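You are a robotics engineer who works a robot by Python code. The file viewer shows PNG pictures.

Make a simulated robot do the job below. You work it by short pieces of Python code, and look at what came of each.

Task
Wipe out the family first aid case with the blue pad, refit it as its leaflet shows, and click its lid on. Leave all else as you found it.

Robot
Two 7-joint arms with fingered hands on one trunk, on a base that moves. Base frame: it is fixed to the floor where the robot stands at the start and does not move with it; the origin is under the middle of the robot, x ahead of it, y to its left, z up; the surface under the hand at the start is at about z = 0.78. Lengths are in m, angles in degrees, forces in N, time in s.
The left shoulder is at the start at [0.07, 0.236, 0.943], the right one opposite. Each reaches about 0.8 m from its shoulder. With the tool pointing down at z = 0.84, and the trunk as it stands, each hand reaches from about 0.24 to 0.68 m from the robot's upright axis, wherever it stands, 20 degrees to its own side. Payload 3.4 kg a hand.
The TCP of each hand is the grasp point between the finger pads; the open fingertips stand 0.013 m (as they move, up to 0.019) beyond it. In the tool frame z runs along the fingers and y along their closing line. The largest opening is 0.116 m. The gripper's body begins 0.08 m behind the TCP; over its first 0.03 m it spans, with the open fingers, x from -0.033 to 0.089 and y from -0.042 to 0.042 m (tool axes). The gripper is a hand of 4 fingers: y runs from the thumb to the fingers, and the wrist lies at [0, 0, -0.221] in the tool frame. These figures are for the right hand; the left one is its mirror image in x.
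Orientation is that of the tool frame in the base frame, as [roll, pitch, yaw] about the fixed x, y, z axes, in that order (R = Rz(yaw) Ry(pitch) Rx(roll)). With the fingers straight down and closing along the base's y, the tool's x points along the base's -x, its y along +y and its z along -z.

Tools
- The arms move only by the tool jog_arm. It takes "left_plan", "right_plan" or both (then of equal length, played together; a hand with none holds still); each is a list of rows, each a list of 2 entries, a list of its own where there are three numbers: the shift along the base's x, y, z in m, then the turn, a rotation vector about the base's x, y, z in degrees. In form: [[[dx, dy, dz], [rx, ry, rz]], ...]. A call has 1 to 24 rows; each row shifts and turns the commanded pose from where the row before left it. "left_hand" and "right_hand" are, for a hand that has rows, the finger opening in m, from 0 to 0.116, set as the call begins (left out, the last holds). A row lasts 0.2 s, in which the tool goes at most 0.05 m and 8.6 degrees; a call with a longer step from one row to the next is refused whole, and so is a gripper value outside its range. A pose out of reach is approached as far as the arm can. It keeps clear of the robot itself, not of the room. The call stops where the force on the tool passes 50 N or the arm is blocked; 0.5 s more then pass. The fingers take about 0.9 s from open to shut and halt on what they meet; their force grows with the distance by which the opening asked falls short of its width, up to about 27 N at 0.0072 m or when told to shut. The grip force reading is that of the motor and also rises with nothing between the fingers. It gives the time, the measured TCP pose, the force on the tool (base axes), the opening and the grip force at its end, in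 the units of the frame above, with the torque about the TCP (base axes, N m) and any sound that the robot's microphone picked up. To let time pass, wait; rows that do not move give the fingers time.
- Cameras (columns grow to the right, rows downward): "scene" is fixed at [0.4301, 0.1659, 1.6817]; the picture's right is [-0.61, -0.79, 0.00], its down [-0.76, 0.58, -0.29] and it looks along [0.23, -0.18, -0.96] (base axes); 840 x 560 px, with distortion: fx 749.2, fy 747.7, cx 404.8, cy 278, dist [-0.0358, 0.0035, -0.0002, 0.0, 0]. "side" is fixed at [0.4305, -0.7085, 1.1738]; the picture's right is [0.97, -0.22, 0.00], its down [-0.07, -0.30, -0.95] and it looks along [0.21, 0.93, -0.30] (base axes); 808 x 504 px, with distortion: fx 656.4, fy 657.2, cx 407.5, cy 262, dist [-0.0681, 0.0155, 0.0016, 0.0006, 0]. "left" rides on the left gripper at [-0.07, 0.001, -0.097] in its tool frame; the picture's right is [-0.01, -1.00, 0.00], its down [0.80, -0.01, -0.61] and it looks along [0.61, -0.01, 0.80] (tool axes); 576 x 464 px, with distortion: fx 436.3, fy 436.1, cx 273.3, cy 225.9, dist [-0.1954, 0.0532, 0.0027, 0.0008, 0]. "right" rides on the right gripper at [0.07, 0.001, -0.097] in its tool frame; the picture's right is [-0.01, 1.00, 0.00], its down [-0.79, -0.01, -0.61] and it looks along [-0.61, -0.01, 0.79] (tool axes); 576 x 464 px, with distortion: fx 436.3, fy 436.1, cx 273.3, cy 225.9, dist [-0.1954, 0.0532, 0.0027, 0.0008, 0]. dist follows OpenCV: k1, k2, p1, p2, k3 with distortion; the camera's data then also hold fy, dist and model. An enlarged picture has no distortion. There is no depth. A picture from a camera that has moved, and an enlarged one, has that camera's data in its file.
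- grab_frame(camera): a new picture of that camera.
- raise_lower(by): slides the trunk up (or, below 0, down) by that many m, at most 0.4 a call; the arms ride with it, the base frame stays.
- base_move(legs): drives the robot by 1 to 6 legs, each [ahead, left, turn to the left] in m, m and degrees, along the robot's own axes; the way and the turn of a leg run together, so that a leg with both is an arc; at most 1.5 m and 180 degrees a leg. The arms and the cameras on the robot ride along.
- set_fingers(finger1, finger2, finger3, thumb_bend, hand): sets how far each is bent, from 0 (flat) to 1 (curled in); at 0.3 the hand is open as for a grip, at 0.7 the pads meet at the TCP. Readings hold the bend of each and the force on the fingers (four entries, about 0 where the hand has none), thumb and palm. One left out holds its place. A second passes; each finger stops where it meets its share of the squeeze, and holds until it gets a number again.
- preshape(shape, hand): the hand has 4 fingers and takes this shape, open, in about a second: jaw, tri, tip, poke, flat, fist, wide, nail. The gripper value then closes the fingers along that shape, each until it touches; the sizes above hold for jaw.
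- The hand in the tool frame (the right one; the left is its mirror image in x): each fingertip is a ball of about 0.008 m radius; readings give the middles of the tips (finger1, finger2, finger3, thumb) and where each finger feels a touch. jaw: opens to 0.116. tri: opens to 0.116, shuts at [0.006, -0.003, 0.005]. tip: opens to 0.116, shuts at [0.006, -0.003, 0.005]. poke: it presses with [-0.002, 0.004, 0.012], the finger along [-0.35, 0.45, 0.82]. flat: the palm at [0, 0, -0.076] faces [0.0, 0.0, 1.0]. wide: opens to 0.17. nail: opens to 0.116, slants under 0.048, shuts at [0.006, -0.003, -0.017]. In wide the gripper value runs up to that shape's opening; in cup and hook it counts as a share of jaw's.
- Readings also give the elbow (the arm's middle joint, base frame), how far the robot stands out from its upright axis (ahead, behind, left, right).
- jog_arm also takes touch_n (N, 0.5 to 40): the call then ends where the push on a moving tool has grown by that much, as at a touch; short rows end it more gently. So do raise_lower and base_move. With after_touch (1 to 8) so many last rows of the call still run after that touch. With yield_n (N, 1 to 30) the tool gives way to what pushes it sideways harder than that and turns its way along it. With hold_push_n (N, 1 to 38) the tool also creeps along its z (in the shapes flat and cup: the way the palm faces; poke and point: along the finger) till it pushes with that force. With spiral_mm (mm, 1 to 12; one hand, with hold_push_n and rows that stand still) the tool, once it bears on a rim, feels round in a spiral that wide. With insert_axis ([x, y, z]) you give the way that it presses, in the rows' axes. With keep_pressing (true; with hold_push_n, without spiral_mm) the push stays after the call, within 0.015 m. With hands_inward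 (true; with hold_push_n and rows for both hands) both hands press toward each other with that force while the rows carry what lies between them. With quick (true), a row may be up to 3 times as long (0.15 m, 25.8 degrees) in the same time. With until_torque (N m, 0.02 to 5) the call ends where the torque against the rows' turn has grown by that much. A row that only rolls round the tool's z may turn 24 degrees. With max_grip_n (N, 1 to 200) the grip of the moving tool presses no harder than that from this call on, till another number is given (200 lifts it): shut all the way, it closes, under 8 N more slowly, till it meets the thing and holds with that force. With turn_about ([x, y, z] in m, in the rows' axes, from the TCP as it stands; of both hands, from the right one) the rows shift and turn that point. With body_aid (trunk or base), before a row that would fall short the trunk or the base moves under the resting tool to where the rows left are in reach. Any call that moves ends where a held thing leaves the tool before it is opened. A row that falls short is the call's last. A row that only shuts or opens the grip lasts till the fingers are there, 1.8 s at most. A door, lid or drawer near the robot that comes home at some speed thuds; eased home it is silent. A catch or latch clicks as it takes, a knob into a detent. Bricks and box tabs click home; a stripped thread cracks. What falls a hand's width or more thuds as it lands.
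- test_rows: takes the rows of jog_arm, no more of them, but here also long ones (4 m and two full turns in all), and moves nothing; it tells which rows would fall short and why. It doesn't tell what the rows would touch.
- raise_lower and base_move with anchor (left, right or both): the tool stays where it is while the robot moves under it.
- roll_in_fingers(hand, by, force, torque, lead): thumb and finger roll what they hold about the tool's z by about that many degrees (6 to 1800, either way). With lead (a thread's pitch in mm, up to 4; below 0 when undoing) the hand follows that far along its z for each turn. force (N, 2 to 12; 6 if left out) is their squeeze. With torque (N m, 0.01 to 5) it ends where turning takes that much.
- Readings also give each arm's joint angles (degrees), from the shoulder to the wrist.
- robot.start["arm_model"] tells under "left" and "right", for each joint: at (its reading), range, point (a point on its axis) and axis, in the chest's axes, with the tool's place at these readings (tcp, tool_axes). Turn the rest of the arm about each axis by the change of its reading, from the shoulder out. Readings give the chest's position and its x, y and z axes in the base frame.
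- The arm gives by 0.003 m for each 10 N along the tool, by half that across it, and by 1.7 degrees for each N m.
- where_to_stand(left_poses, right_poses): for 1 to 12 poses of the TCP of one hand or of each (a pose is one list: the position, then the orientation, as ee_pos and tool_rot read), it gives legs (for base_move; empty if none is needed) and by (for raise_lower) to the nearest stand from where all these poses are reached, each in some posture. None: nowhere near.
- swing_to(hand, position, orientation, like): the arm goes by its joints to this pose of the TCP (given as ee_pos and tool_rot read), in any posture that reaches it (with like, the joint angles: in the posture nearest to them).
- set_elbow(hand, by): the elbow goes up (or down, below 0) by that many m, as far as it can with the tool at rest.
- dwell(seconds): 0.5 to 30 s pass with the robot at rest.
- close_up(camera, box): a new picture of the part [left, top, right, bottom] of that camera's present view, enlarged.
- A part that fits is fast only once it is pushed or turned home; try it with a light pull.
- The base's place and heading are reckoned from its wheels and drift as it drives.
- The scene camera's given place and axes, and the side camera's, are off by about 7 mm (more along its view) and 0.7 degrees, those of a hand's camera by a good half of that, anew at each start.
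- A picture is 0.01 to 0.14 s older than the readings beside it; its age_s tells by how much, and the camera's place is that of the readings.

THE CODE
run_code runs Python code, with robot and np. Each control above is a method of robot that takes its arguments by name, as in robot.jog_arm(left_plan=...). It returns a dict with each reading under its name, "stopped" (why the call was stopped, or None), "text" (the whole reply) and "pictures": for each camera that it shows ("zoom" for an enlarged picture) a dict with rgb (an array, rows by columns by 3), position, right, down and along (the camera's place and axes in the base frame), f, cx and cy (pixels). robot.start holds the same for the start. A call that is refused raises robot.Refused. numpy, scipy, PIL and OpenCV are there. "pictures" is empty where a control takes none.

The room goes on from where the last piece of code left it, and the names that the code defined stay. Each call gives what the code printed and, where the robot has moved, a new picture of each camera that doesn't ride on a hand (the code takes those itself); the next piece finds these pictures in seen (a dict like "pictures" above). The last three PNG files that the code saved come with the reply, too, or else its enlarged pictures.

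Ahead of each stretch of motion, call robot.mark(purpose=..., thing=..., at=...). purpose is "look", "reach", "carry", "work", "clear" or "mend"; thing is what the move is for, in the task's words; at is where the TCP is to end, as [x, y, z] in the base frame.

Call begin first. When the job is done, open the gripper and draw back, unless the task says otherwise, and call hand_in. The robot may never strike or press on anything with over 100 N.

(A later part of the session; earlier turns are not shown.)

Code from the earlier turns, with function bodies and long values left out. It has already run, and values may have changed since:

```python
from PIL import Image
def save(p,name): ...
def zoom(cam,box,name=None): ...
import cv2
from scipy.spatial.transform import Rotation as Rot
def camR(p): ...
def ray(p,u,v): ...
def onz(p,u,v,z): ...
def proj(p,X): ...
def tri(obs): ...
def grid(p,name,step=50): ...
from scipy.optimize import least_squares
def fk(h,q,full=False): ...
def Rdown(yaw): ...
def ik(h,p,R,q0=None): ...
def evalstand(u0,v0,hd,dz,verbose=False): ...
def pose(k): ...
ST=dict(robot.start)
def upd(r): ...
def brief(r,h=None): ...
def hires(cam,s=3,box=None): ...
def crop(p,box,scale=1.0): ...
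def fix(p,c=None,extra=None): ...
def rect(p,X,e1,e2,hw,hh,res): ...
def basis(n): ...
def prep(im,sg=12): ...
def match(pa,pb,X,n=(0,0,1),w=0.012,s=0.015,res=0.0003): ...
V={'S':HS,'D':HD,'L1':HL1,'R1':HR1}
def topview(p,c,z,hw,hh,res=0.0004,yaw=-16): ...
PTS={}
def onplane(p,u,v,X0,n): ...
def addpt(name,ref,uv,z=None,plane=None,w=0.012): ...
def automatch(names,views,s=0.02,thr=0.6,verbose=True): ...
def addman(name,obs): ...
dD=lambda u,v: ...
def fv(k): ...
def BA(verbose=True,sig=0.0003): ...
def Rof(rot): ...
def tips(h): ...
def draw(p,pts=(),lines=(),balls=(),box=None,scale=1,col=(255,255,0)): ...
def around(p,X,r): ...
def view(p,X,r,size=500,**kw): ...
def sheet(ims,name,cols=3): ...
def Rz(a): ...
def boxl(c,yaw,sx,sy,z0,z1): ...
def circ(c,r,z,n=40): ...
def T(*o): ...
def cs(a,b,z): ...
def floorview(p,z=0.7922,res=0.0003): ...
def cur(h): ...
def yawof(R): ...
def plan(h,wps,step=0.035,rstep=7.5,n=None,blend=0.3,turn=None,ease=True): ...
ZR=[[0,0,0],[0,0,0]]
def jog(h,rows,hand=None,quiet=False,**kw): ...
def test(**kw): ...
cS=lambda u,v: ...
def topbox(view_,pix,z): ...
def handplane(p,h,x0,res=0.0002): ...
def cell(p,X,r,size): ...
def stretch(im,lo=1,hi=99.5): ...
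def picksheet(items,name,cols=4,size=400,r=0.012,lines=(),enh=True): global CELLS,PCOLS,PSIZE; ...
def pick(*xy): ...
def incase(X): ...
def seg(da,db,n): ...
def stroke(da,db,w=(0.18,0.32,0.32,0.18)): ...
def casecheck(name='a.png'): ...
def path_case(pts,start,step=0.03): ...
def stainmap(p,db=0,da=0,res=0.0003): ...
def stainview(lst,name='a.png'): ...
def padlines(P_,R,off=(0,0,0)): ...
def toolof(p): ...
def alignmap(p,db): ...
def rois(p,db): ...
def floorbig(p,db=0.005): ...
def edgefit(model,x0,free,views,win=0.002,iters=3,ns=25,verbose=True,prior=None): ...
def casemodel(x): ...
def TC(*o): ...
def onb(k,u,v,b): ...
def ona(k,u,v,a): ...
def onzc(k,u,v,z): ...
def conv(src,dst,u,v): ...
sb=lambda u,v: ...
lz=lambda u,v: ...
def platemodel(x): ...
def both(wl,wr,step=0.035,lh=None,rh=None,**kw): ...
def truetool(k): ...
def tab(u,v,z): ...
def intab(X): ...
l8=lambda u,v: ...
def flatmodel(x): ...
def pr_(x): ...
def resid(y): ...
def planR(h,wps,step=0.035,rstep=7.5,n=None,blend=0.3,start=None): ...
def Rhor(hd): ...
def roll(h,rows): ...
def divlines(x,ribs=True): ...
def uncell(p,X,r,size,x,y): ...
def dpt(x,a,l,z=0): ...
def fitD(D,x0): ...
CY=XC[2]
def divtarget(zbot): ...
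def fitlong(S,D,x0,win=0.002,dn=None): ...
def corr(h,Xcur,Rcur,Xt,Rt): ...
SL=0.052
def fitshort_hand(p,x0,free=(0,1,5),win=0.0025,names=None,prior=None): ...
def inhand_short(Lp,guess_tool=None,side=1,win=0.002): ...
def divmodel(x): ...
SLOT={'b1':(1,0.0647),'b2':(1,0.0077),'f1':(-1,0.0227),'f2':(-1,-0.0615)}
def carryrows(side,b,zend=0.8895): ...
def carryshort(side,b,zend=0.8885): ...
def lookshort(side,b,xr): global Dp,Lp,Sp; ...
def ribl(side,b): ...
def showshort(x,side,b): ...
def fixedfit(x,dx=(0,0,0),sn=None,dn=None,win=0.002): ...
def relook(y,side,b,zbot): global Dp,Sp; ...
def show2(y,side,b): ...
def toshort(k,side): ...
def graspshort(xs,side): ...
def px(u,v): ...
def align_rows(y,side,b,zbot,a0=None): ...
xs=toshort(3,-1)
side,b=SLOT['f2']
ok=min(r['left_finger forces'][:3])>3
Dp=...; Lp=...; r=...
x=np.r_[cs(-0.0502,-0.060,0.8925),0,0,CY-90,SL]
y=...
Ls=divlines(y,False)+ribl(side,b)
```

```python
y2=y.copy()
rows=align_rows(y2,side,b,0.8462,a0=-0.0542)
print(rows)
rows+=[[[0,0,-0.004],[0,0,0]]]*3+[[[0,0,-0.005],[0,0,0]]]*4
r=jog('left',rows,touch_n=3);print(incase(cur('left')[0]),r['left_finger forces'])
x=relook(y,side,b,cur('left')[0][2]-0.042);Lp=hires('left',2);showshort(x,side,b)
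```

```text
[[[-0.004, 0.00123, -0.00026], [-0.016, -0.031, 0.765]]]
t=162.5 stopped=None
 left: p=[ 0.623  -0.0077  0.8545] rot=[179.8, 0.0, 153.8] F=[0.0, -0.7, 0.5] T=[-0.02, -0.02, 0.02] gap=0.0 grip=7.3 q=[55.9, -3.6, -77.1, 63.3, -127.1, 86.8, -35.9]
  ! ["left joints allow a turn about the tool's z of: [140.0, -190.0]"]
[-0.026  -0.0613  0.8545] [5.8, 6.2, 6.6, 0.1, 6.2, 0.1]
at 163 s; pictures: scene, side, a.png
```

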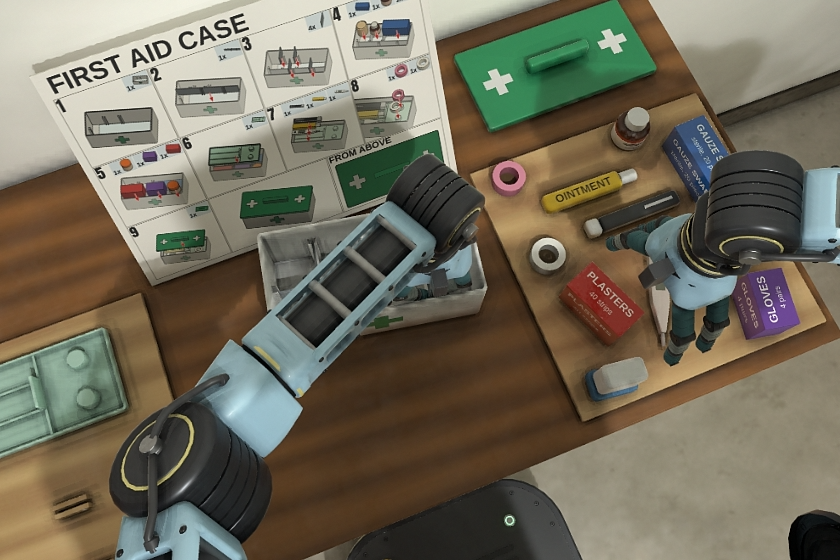

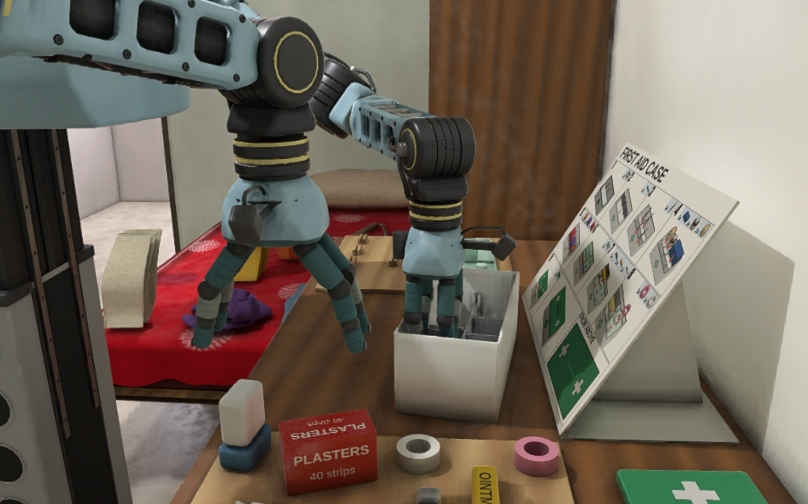

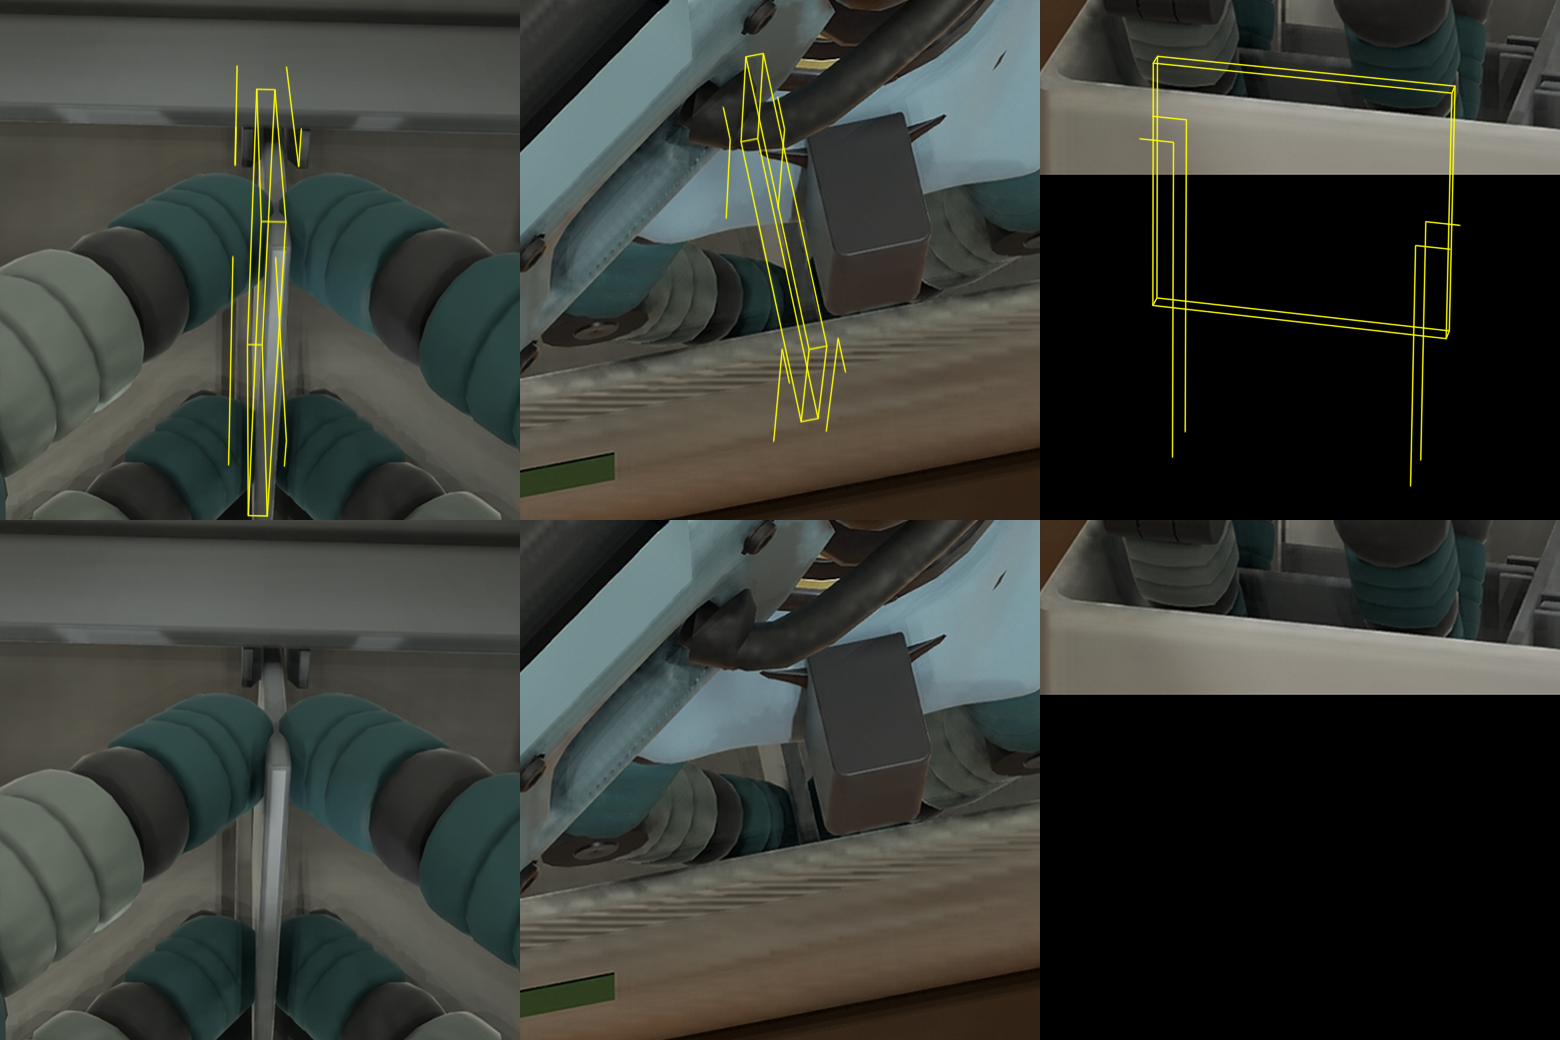

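```python
robot.mark(purpose='clear',thing='short divider',at=cs(-0.02,b,0.915).round(3).tolist())
r=jog('left',[ZR,ZR],hand=0.013)
Lp=hires('left',2);x=np.r_[cs(-0.0541,b,0.8305),0,0,CY-90,SL]
sheet([view(fix(Lp),dpt(x,0,SL/2,-0.005),0.045,700,lines=divlines(x,False)),view(fix(Lp),dpt(x,0,SL/2,-0.005),0.045,700)],'b.png',2)
```

```text
t=163.7 stopped=None
 left: p=[ 0.6233 -0.0077  0.8545] rot=[179.8, 0.0, 153.8] F=[-0.5, -0.2, -0.1] T=[0.03, 0.01, -0.01] gap=0.0125 grip=0.0 q=[55.9, -3.7, -77.1, 63.2, -127.2, 86.8, -35.9]
  ! ["left joints allow a turn about the tool's z of: [140.0, -190.0]"]
at 164 s; pictures: scene, side, b.png
```

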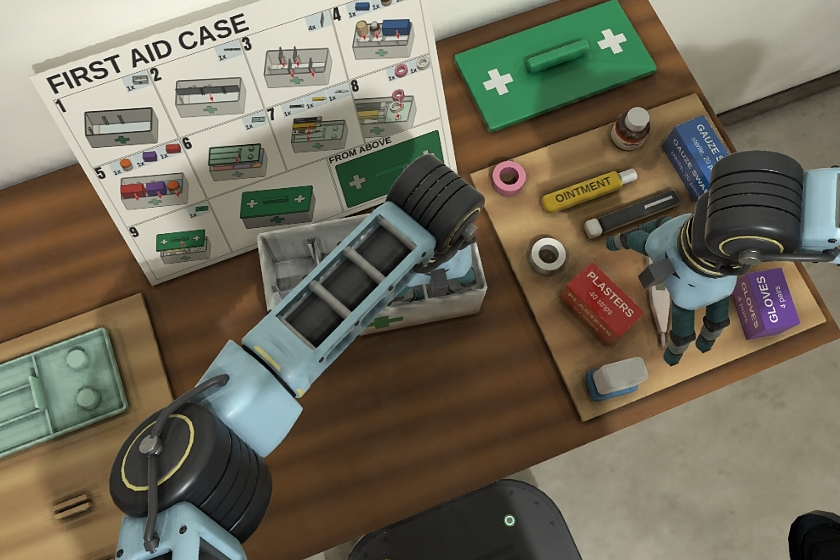

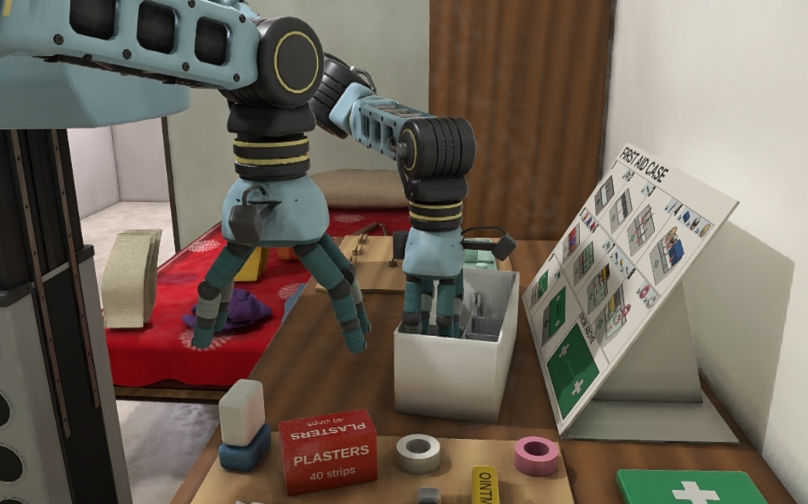

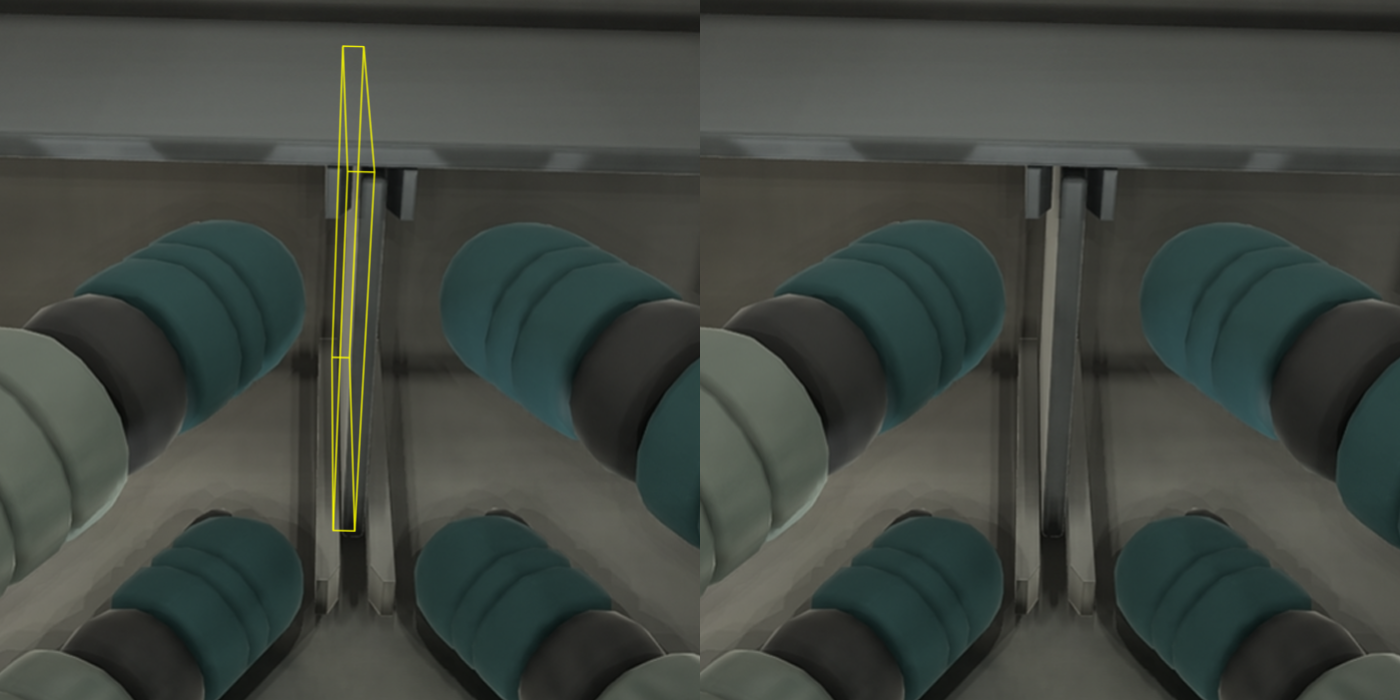

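```python
print({k:(np.round(v['position'],3),np.round(v['along'],2)) for k,v in V.items() if v.get('cam')=='right'})
p=fv('S');b_=[2000,250,3360,1800];Image.fromarray(draw(p,box=b_,scale=0.9)).save('a.png')
p=fv('D');print(p['rgb'].shape);Image.fromarray(p['rgb']).resize((p['rgb'].shape[1]*1400//p['rgb'].shape[1],p['rgb'].shape[0]*1400//p['rgb'].shape[1])).save('b.png')
Rp=hires('right',2);V['R30']=Rp;Image.fromarray(Rp['rgb']).save('c.png')
```

```text
{'R1': (array([ 0.536, -0.134,  1.07 ]), array([ 0.58, -0.18, -0.8 ])), 'R2': (array([ 0.382, -0.179,  0.999]), array([ 0.24,  0.56, -0.79])), 'R3': (array([0.756, 0.042, 1.042]), array([-0.54,  0.29, -0.79])), 'R19': (array([0.482, 0.134, 1.095]), array([ 0.53,  0.3 , -0.8 ])), 'R20': (array([0.483, 0.134, 1.038]), array([ 0.53,  0.3 , -0.79])), 'R21': (array([0.485, 0.135, 1.036]), array([ 0.53,  0.3 , -0.8 ])), 'R23': (array([ 0.629, -0.051,  1.024]), array([ 0.28,  0.53, -0.8 ]))}
(1539, 2495, 3)
at 164 s; pictures: a.png, b.png, c.png
```

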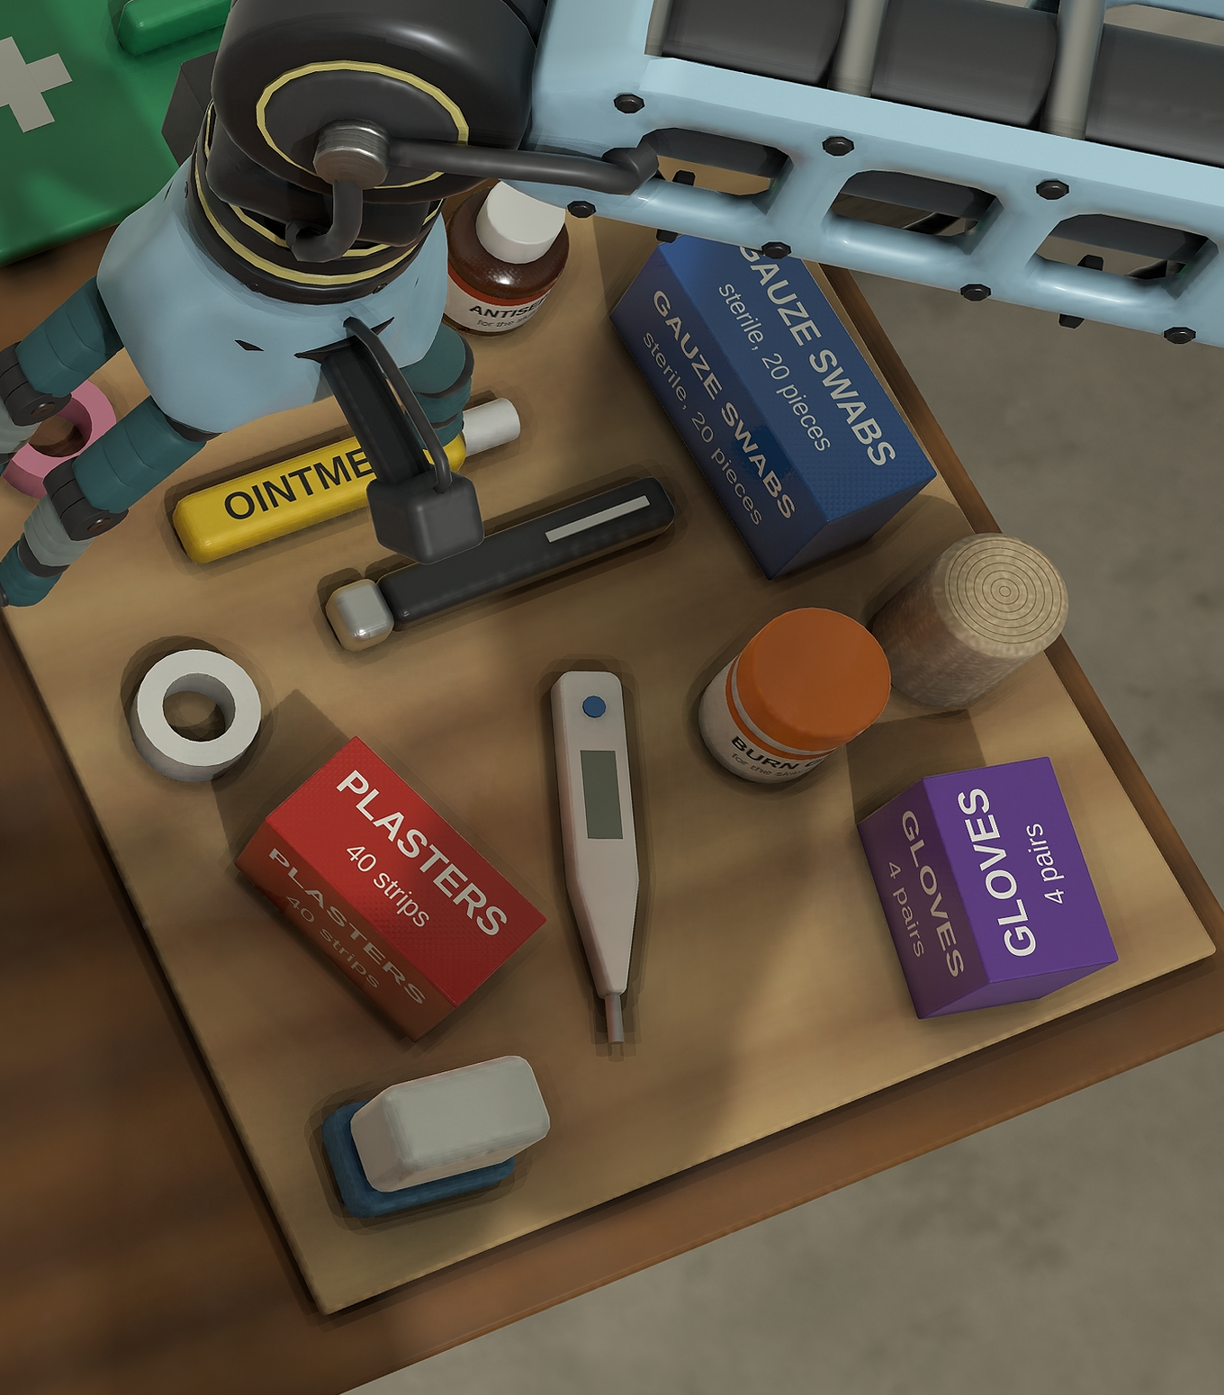

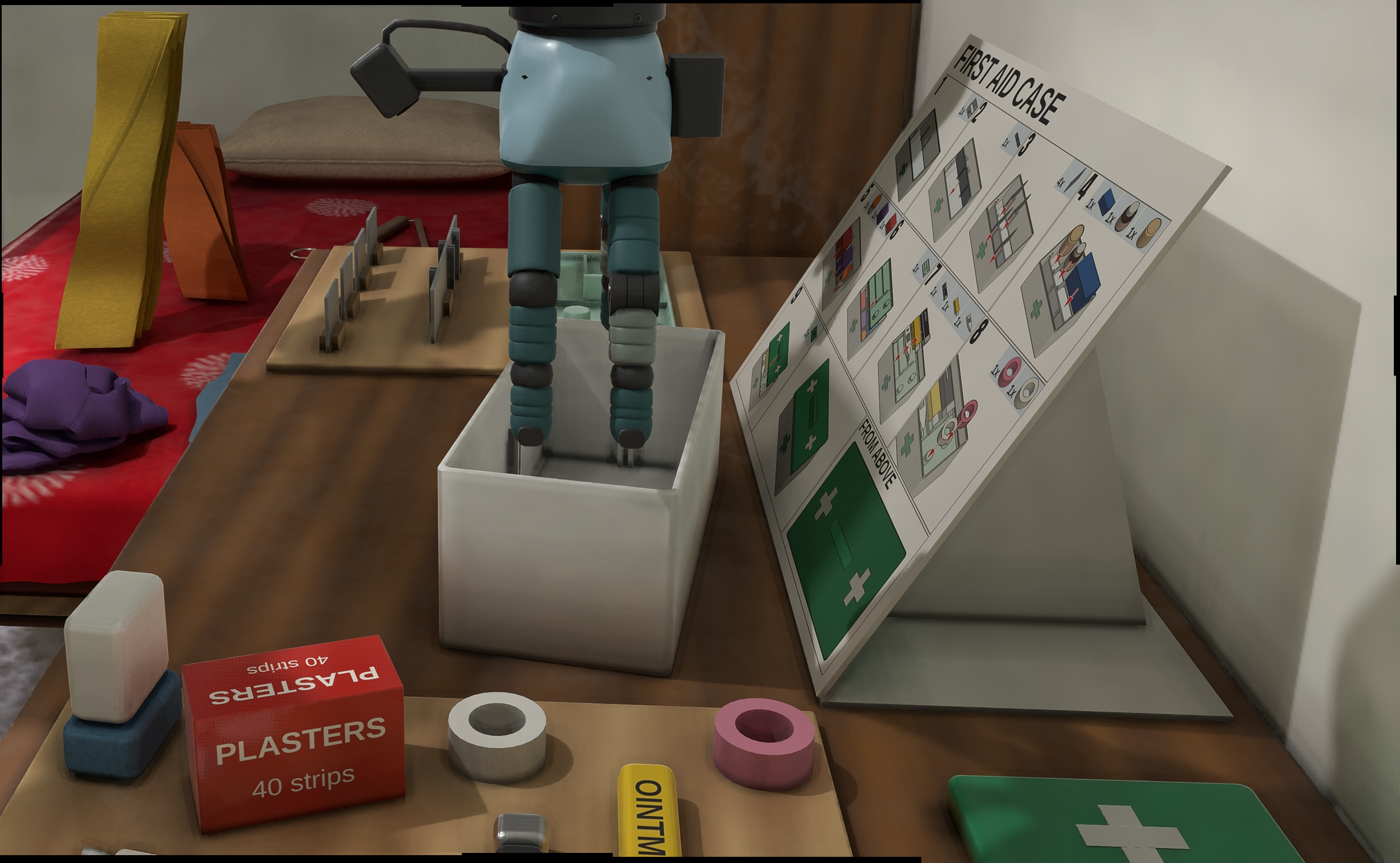

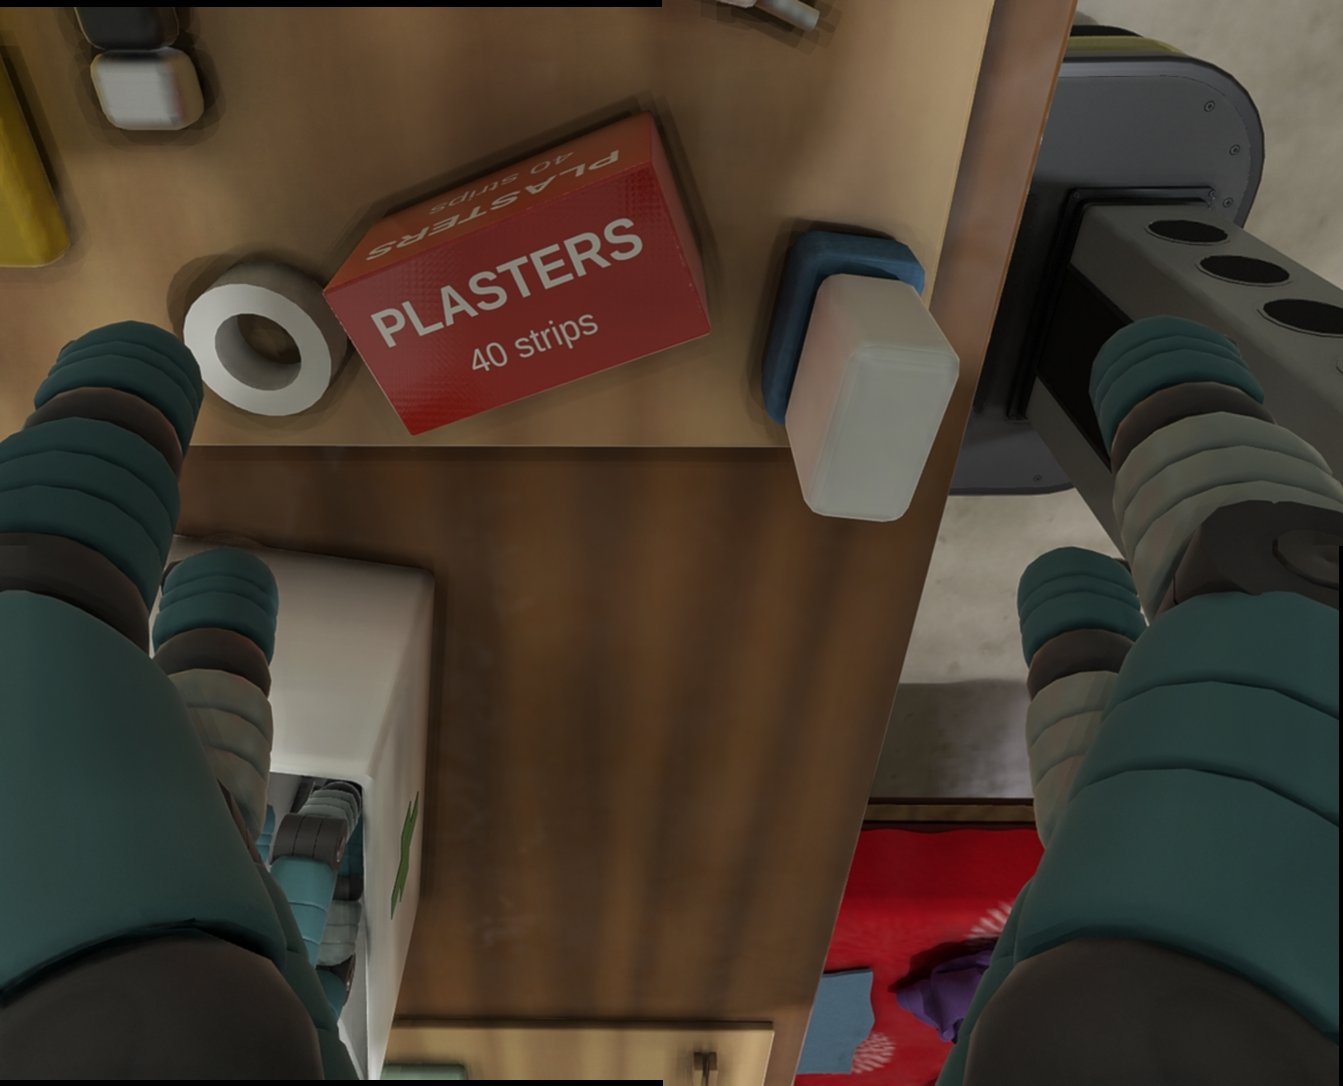

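```python
pS=fv('S');ZB=0.789
PX=lambda x,y:np.array([2000+x/0.9,250+y/0.9])
def boxpts(x):
    cx,cy,yaw,L,W,H=x[:6];R=Rz(yaw);z0=x[6] if len(x)>6 else ZB
    return {(i,j,k):np.array([cx,cy,z0+k*H])+R@np.array([i*L/2,j*W/2,0]) for i in(-1,1) for j in(-1,1) for k in(0,1)}
def fitbox(obs,x0):
    f=lambda x:np.concatenate([proj(p,boxpts(x)[k])-uv for p,k,uv in obs])
    s=least_squares(f,x0,x_scale=[.001,.001,1,.001,.001,.001]);print(s.x.round(4),np.abs(s.fun).max().round(1));return s.x
IT={}
IT['gloves']=fitbox([(pS,(1,1,1),PX(923,778)),(pS,(1,-1,1),PX(1050,757)),(pS,(-1,-1,1),PX(1117,960)),(pS,(-1,1,1),PX(989,985)),(pS,(1,1,0),PX(860,824)),(pS,(-1,1,0),PX(920,1018))],[0.35,-0.32,-20,0.068,0.043,0.053])
IT['plasters']=fitbox([(pS,(1,-1,1),PX(357,737)),(pS,(-1,-1,1),PX(546,917)),(pS,(-1,1,1),PX(455,1007)),(pS,(1,1,1),PX(267,822)),(pS,(1,1,0),PX(236,860)),(pS,(-1,1,0),PX(414,1040))],[0.476,-0.161,5,0.084,0.043,0.053])
Sn=hires('scene',5,[590,90,760,215]);V['S30']=Sn;pN=fv('S30');Image.fromarray(Sn['rgb']).save('a.png');print(Sn['rgb'].shape)
```

```text
[  0.3519  -0.3191 -28.905    0.0705   0.0434   0.051 ] 2.3
[ 0.4769 -0.1622  3.7618  0.0847  0.0439  0.0491] 2.5
(636, 866, 3)
at 164 s; pictures: a.png
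```

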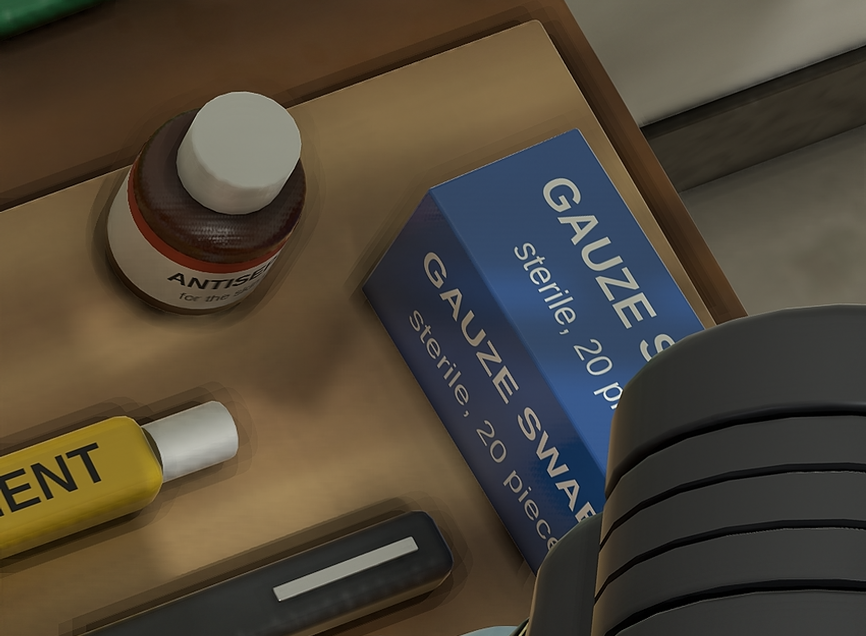

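```python
IT['gauze']=fitbox([(pS,(-1,-1,1),PX(935,476)),(pS,(-1,1,1),PX(826,523)),(pS,(-1,1,0),PX(770,577)),(pS,(1,1,0),PX(611,316)),(pN,(1,1,1),np.array([430,189.])),(pN,(1,-1,1),np.array([579,129.])),(pN,(1,1,0),np.array([364,286.]))],[0.55,-0.40,-13,0.113,0.043,0.053])
def arcfit(model,x0,free,views,win=0.002,iters=4,prior=None,verbose=True):
    """model(x)-> dict name:(c,r); views: (pic,[(name,ang0,ang1)]) angles in deg about base z"""
    def m2(x):
        M=model(x);E={}
        for p,arcs in views:
            for nm,a0,a1 in arcs:
                c,r=M[nm]
                for a in np.arange(a0,a1+0.1,10):
                    t=np.radians(a);X=np.array(c)+r*np.array([np.cos(t),np.sin(t),0]);d=np.array([-np.sin(t),np.cos(t),0])*0.0005
                    E[f'{nm}@{a}']=(X-d,X+d)
        return E
    vs=[(p,[(f'{nm}@{a}',0.5,0.5) for nm,a0,a1 in arcs for a in np.arange(a0,a1+0.1,10)]) for p,arcs in views]
    x=edgefit(m2,x0,free,vs,win=win,iters=iters,ns=1,verbose=False,prior=prior)
    if verbose:print(np.round(x,4))
    return x
cyl=lambda x:{'top':([x[0],x[1],ZB+x[3]],x[2]),'bot':([x[0],x[1],ZB],x[4])}
def toward(p,c): d=np.array(p['position'])[:2]-np.array(c[:2]);return round(np.degrees(np.arctan2(d[1],d[0])))
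c=onz(pS,*PX(1005,592),0.84);print(c);t=toward(pS,c)
IT['roll']=arcfit(cyl,[c[0],c[1],0.0215,0.051,0.0215],[0,1,2,3,4],[(pS,[('top',0,350),('bot',t-60,t+70)])],win=0.003,prior=[.01,.01,.01,.005,.002])
c=onz(pS,*PX(820,672),0.838);print(c);t=toward(pS,c)
IT['jar']=arcfit(cyl,[c[0],c[1],0.023,0.049,0.023],[0,1,2,3,4],[(pS,[('top',t+90,t+270),('bot',t-70,t+70)])],win=0.003,prior=[.01,.01,.01,.005,.002])
c=onz(pN,246,141,0.842);print(c);t=toward(pN,c)
IT['bottle']=arcfit(cyl,[c[0],c[1],0.012,0.053,0.02],[0,1,2,3,4],[(pN,[('top',t+90,t+270),('bot',t-70,t+70)])],win=0.003,prior=[.01,.01,.01,.005,.002])
def cyll(x): return [circ(x,x[2],ZB+x[3]),circ(x,x[4],ZB)]
def bxl(x): return boxl(x,x[2],x[3],x[4],ZB,ZB+x[5])
ims=[view(pN if k=='bottle' else pS,[IT[k][0],IT[k][1],0.815],0.045 if k in('roll','jar','bottle') else 0.07,520,lines=cyll(IT[k]) if k in('roll','jar','bottle') else bxl(IT[k])) for k in['roll','jar','bottle','gauze','gloves','plasters']]
sheet(ims,'a.png',3)
```

```text
[  0.5279  -0.3941 -14.9778   0.1151   0.0433   0.0513] 2.0
[ 0.4223 -0.3872  0.84  ]
[ 0.423  -0.3868  0.0191  0.0528  0.023 ]
[ 0.4409 -0.3186  0.838 ]
[ 0.4408 -0.3172  0.0234  0.0514  0.0223]
[ 0.628  -0.3601  0.842 ]
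[ 0.6292 -0.3625  0.014   0.0496  0.0225]
at 164 s; pictures: a.png
```

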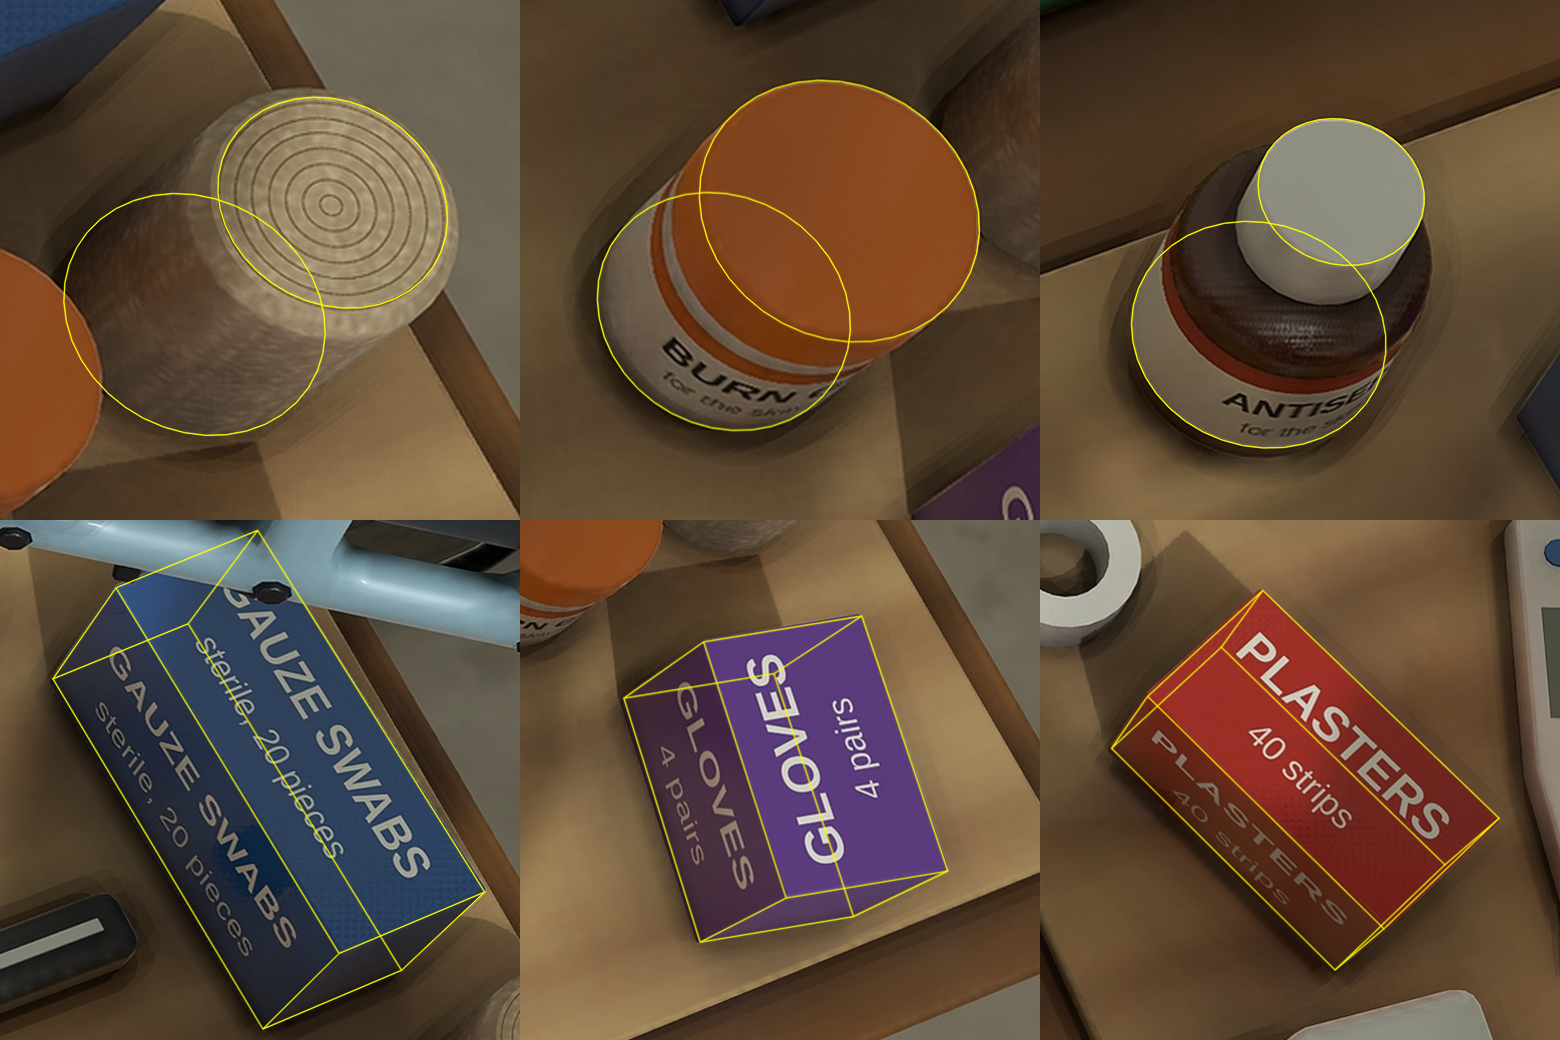

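```python
ims=[]
for box in[[345,0,435,68],[105,150,205,222]]:
    z=robot.close_up(camera='scene',box=box)['pictures']['zoom']['rgb'];ims.append(cv2.resize(np.asarray(z),(760,570)))
sheet(ims,'a.png',2)
print([ (j['range']) for j in robot.start['arm_model']['right']['joints']] if 'joints' in robot.start['arm_model']['right'] else robot.start['arm_model']['right'])
print({k:v for k,v in ST.items() if 'chest' in k or k.startswith('right_j') or 'elbow' in k})
```

```text
{'at': [119.41, 40.97, -86.17, 82.02, -69.75, 115.22, 136.37], 'range': [[-66.0, 170.0], [-23.0, 147.0], [-147.0, 147.0], [2.0, 144.0], [-164.0, 164.0], [-115.0, 115.0], [-172.0, 172.0]], 'point': [[0.0672, -0.169, 0.0003], [0.0672, -0.2359, 0.0003], [0.1211, -0.2897, 0.0309], [0.2622, -0.3936, 0.1132], [0.3391, -0.3515, 0.164], [0.4674, -0.2163, 0.2525], [0.4677, -0.2164, 0.1975]], 'axis': [[0.0, -1.0, 0.0002], [0.4936, -0.0002, -0.8697], [0.6567, -0.6555, 0.3729], [-0.5306, -0.0502, 0.8461], [0.6219, 0.6552, 0.4289], [-0.724, 0.6898, -0.0039], [0.005, -0.0005, -1.0]], 'slides': [False, False, False, False, False, False, False], 'tcp': [0.4685, -0.2164, 0.0311], 'tool_axes': [[-1.0, -0.0002, -0.005], [-0.0002, 1.0, -0.0005], [0.005, -0.0005, -1.0]]}
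{'left_elbow': [0.5471, 0.2875, 1.1108], 'right_joint angles': [77.7, 82.2, -97.0, 136.3, -105.3, 77.9, 56.0], 'right_elbow': [0.1953, -0.3333, 1.242], 'chest position': [0.2088, 0.1858, 1.259], 'chest axes': [[0.9594, -0.282, -0.0023], [0.282, 0.9594, 0.0016], [0.0018, -0.0022, 1.0]]}
at 164 s; pictures: a.png
```

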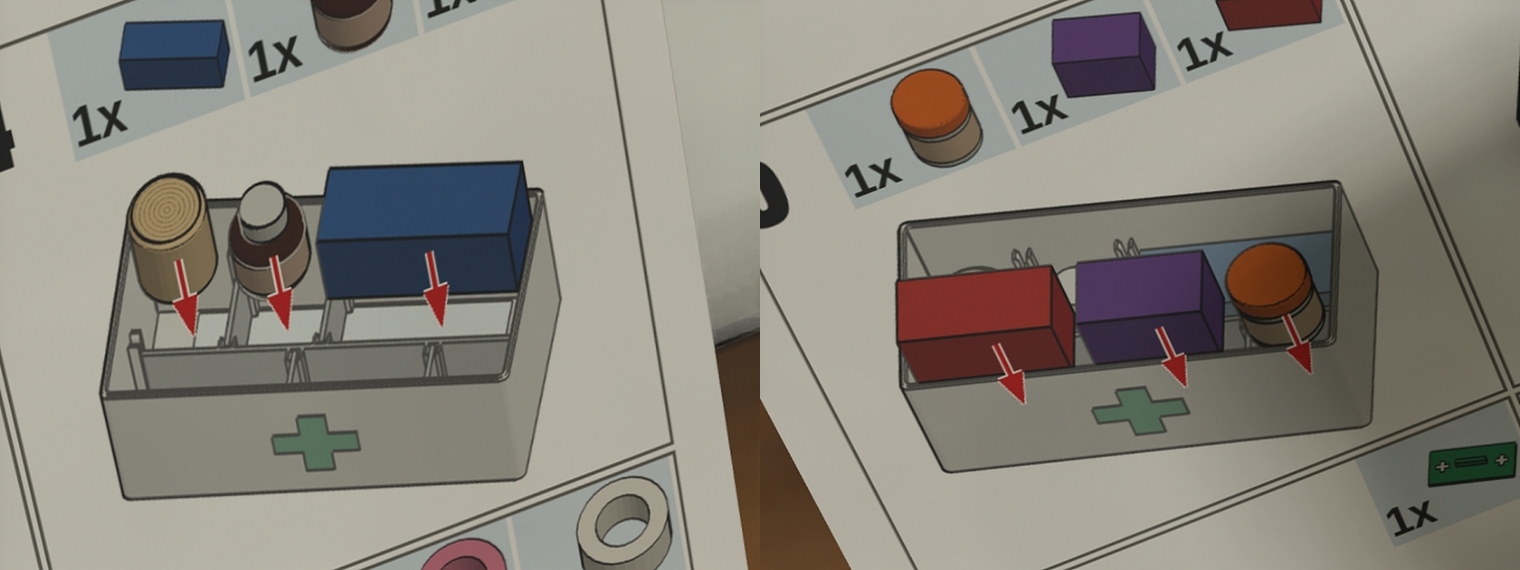

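```python
def sd_box(P,c,R,h):
    q=np.abs((P-c)@R)-h;return np.linalg.norm(np.maximum(q,0),axis=1)+np.minimum(q.max(1),0)
def sd_cyl(P,c,r,z0,z1):
    q=np.stack([np.linalg.norm(P[:,:2]-np.array(c[:2]),axis=1)-r,np.abs(P[:,2]-(z0+z1)/2)-(z1-z0)/2],1);return np.linalg.norm(np.maximum(q,0),axis=1)+np.minimum(q.max(1),0)
def cbox(a0,a1,b0,b1,z0,z1): return ('b',cs((a0+a1)/2,(b0+b1)/2,(z0+z1)/2),Rz(CY),np.abs(np.array([a1-a0,b1-b0,z1-z0]))/2)
def caseenv():
    E={'wallB':cbox(.0557,.059,-.124,.124,.78,.8803),'wallF':cbox(-.059,-.0557,-.124,.124,.78,.8803),'wallL':cbox(-.059,.059,.1207,.124,.78,.8803),'wallR':cbox(-.059,.059,-.124,-.1207,.78,.8803),
       'floor':cbox(-.059,.059,-.124,.124,.77,.7848),'long':cbox(-.0012,.0018,-.12,.12,.78,.8305),'ribL':cbox(-.0045,.0051,.1147,.121,.78,.8453),'ribR':cbox(-.0045,.0051,-.121,-.1147,.78,.8453)}
    for n,(s,b) in SLOT.items():
        E[n]=cbox(0,s*.0557,b-.0015,b+.0015,.78,.8305);E[n+'w']=cbox(s*.0497,s*.0557,b-.0048,b+.0048,.78,.8453);E[n+'r']=cbox(0,.0003+s*.0075,b-.0048,b+.0048,.78,.8308)
    return E
def itemenv(skip=()):
    E={}
    for k,x in IT.items():
        if k in skip: continue
        z0=x[6] if len(x)>6 else ZB
        if k=='bottle': E[k]=('c',x,0.023,z0,z0+0.037);E['cap']=('c',x,0.014,z0,z0+0.052)
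        elif k in('roll','jar'): E[k]=('c',x,0.0235,z0,z0+0.053)
        else: E[k]=('b',np.array([x[0],x[1],z0+0.026]),Rz(x[2]),np.array([x[3]/2,x[4]/2,0.026]))
    return E
def sdist(e,P): return sd_box(P,*e[1:]) if e[0]=='b' else sd_cyl(P,*e[1:])
def fingerballs(yb,x,s):
    yk=np.interp(yb,[.006,.0205,.0255,.033,.066],[.037,.044,.048,.050,.056])
    out=[]
    for t in np.linspace(0,1,9): out.append([x,s*(yb+(yk-yb)*t+0.003*np.sin(np.pi*t)),0.0045-0.0455*t,0.0085+0.0015*t])
    for t in np.linspace(0.2,1,5): out.append([x,s*(yk+(0.03-yk)*t),-0.041-0.04*t,0.011])
    return out
def handballs(yb,yb2=None,h='right'):
    # yb: half distance of the ball centres of the camera-side pair, yb2: of the other pair
    m=1 if h=='right' else -1;B=[]
    for x,y in((m*0.019,yb),(-m*0.019,yb if yb2 is None else yb2)):
        for s in(1,-1): B+=fingerballs(y,x,s)
    for x in(-.018,0,.018):
        for y in(-.027,0,.027):
            for z in(-.092,-.115): B.append([x,y,z,.016])
    B+=[[m*.073,0,-.1,.02],[m*.05,0,-.105,.012],[-m*.042,0,-.108,.02]]
    return np.array(B)
def clear(P,R,B,E,n=4):
    W=P+B[:,:3]@R.T;d={k:round(float((sdist(e,W)-B[:,3]).min()*1000),1) for k,e in E.items()}
    return dict(sorted(d.items(),key=lambda t:t[1])[:n])
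def lean(yaw,ax,deg):
    """tool pointing down at yaw, turned about its own axis ax by deg"""
    return Rdown(yaw)@Rot.from_euler(ax,deg,degrees=True).as_matrix()
Rb=lean(333,'y',-8);print('z axis',Rb[:,2],'x',Rb[:,0])
G=np.array([0.019,0,0.0045])
for yaw in(315,322,333):
    R=lean(yaw,'y',-8);g=np.array([*IT['bottle'][:2],0.834])-R@G
    print(yaw,clear(g,R,handballs(0.028),itemenv(['bottle'])),clear(g,R,handballs(0.028),{'b':itemenv()['bottle']}))
for z in(0.834,0.836,0.838):
    g=cs(0.0287,0.0362,z)-lean(CY,'y',-8)@G;print(z,clear(g,lean(CY,'y',-8),handballs(0.0225),caseenv()),clear(g,lean(CY,'y',-8),handballs(0.020,0.014),caseenv()))
```

```text
z axis [-0.124   0.0632 -0.9903] x [ 0.8823 -0.4496 -0.1392]
315 {'gauze': 7.9, 'jar': 112.6, 'roll': 122.0, 'plasters': 160.4} {'b': 0.9}
322 {'gauze': 10.3, 'jar': 115.3, 'roll': 122.7, 'plasters': 157.5} {'b': 0.9}
333 {'gauze': 3.6, 'jar': 119.8, 'roll': 125.5, 'plasters': 153.1} {'b': 0.9}
0.834 {'b1': -2.8, 'b2': -2.8, 'f1r': 1.1, 'f1': 3.1} {'b1': -0.7, 'b2': -0.7, 'f1r': 0.2, 'f1': 0.3}
0.836 {'b1': -1.4, 'b2': -1.4, 'f1r': 2.9, 'f1': 4.6} {'b1': 0.4, 'b2': 0.4, 'f1r': 2.1, 'f1': 2.3}
0.838 {'b1': 0.2, 'b2': 0.2, 'f1r': 4.8, 'f1': 6.3} {'b1': 1.8, 'b2': 1.8, 'f1r': 4.1, 'f1': 4.3}
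at 164 s; pictures: none, as the robot has not moved
```

```python
def both2(wl,wr,step=0.04,rstep=8.2,lh=None,rh=None,go=True,**kw):
    n=max(len(planR('left',wl,step=step,rstep=rstep)),len(planR('right',wr,step=step,rstep=rstep)))
    a=dict(left_plan=planR('left',wl,n=n,step=step,rstep=rstep),right_plan=planR('right',wr,n=n,step=step,rstep=rstep))
    t=robot.test_rows(**a)['text']
    if not t.startswith('every') or not go: print(n,t[:600]);return None
    if lh is not None:a['left_hand']=lh
    if rh is not None:a['right_hand']=rh
    r=upd(robot.jog_arm(**a,**kw));brief(r);return r
Rb=lean(322,'y',-8);gb=np.array([*IT['bottle'][:2],0.8345])-Rb@G
tabc=(PTS['tabF']['X']+PTS['tabB']['X'])/2
pl=cur('left')[0]
wl=[(pl+[0,0,0.07],None),(np.array([0.70,0.22,0.96]),158),(np.array([tabc[0]-0.005,tabc[1],0.965]),163)]
wr=[(gb+[0,0,0.085],Rb)]
r=upd(robot.preshape(shape='jaw',hand='right'))
robot.mark(purpose='reach',thing='antiseptic bottle',at=gb.round(3).tolist())
r=both2(wl,wr,rh=0.042)
```

```text
t=168.9 stopped=None
 left: p=[0.805  0.4344 0.9642] rot=[-179.8, 0.2, 163.3] F=[0.4, -0.1, 1.2] T=[-0.02, 0.03, 0.03] gap=0.0125 grip=0.0 q=[54.4, 61.8, -54.0, 84.3, -106.3, 91.5, -73.4]
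 right: p=[ 0.6164 -0.3508  0.9262] rot=[180.0, 8.0, -38.3] F=[-0.3, 0.7, 0.7] T=[-0.03, 0.01, 0.03] gap=0.0416 grip=0.1 q=[77.9, 47.3, -91.0, 53.4, -87.1, 84.1, -62.4]
at 169 s; pictures: scene, side
```

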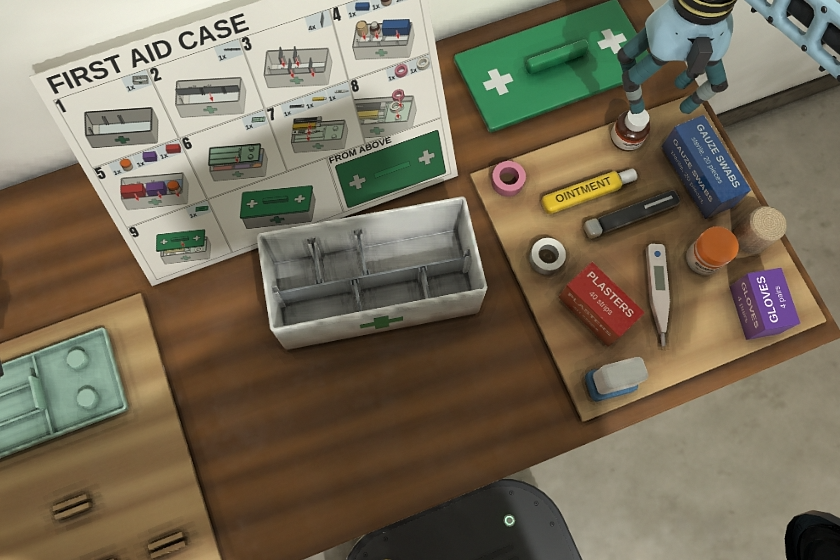

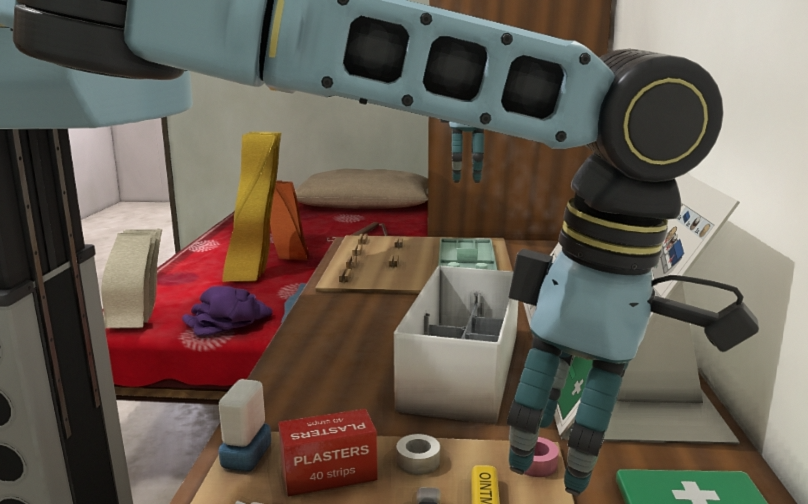

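```python
V['S31']=hires('scene',5,[470,90,830,420]);V['R31']=hires('right',2);V['L31']=hires('left',2)
V['Sc31']=hires('scene',6,[245,185,500,360])
pR=fv('R31')
sheet([view(pR,[*IT['bottle'][:2],0.82],0.05,700,lines=cyll(IT['bottle'])+bxl(IT['gauze'])),view(fv('L31'),tabc-[0,0,0.01],0.13,700)],'a.png',2)
Image.fromarray(V['Sc31']['rgb']).save('b.png')
```

```text
at 169 s; pictures: a.png, b.png
```

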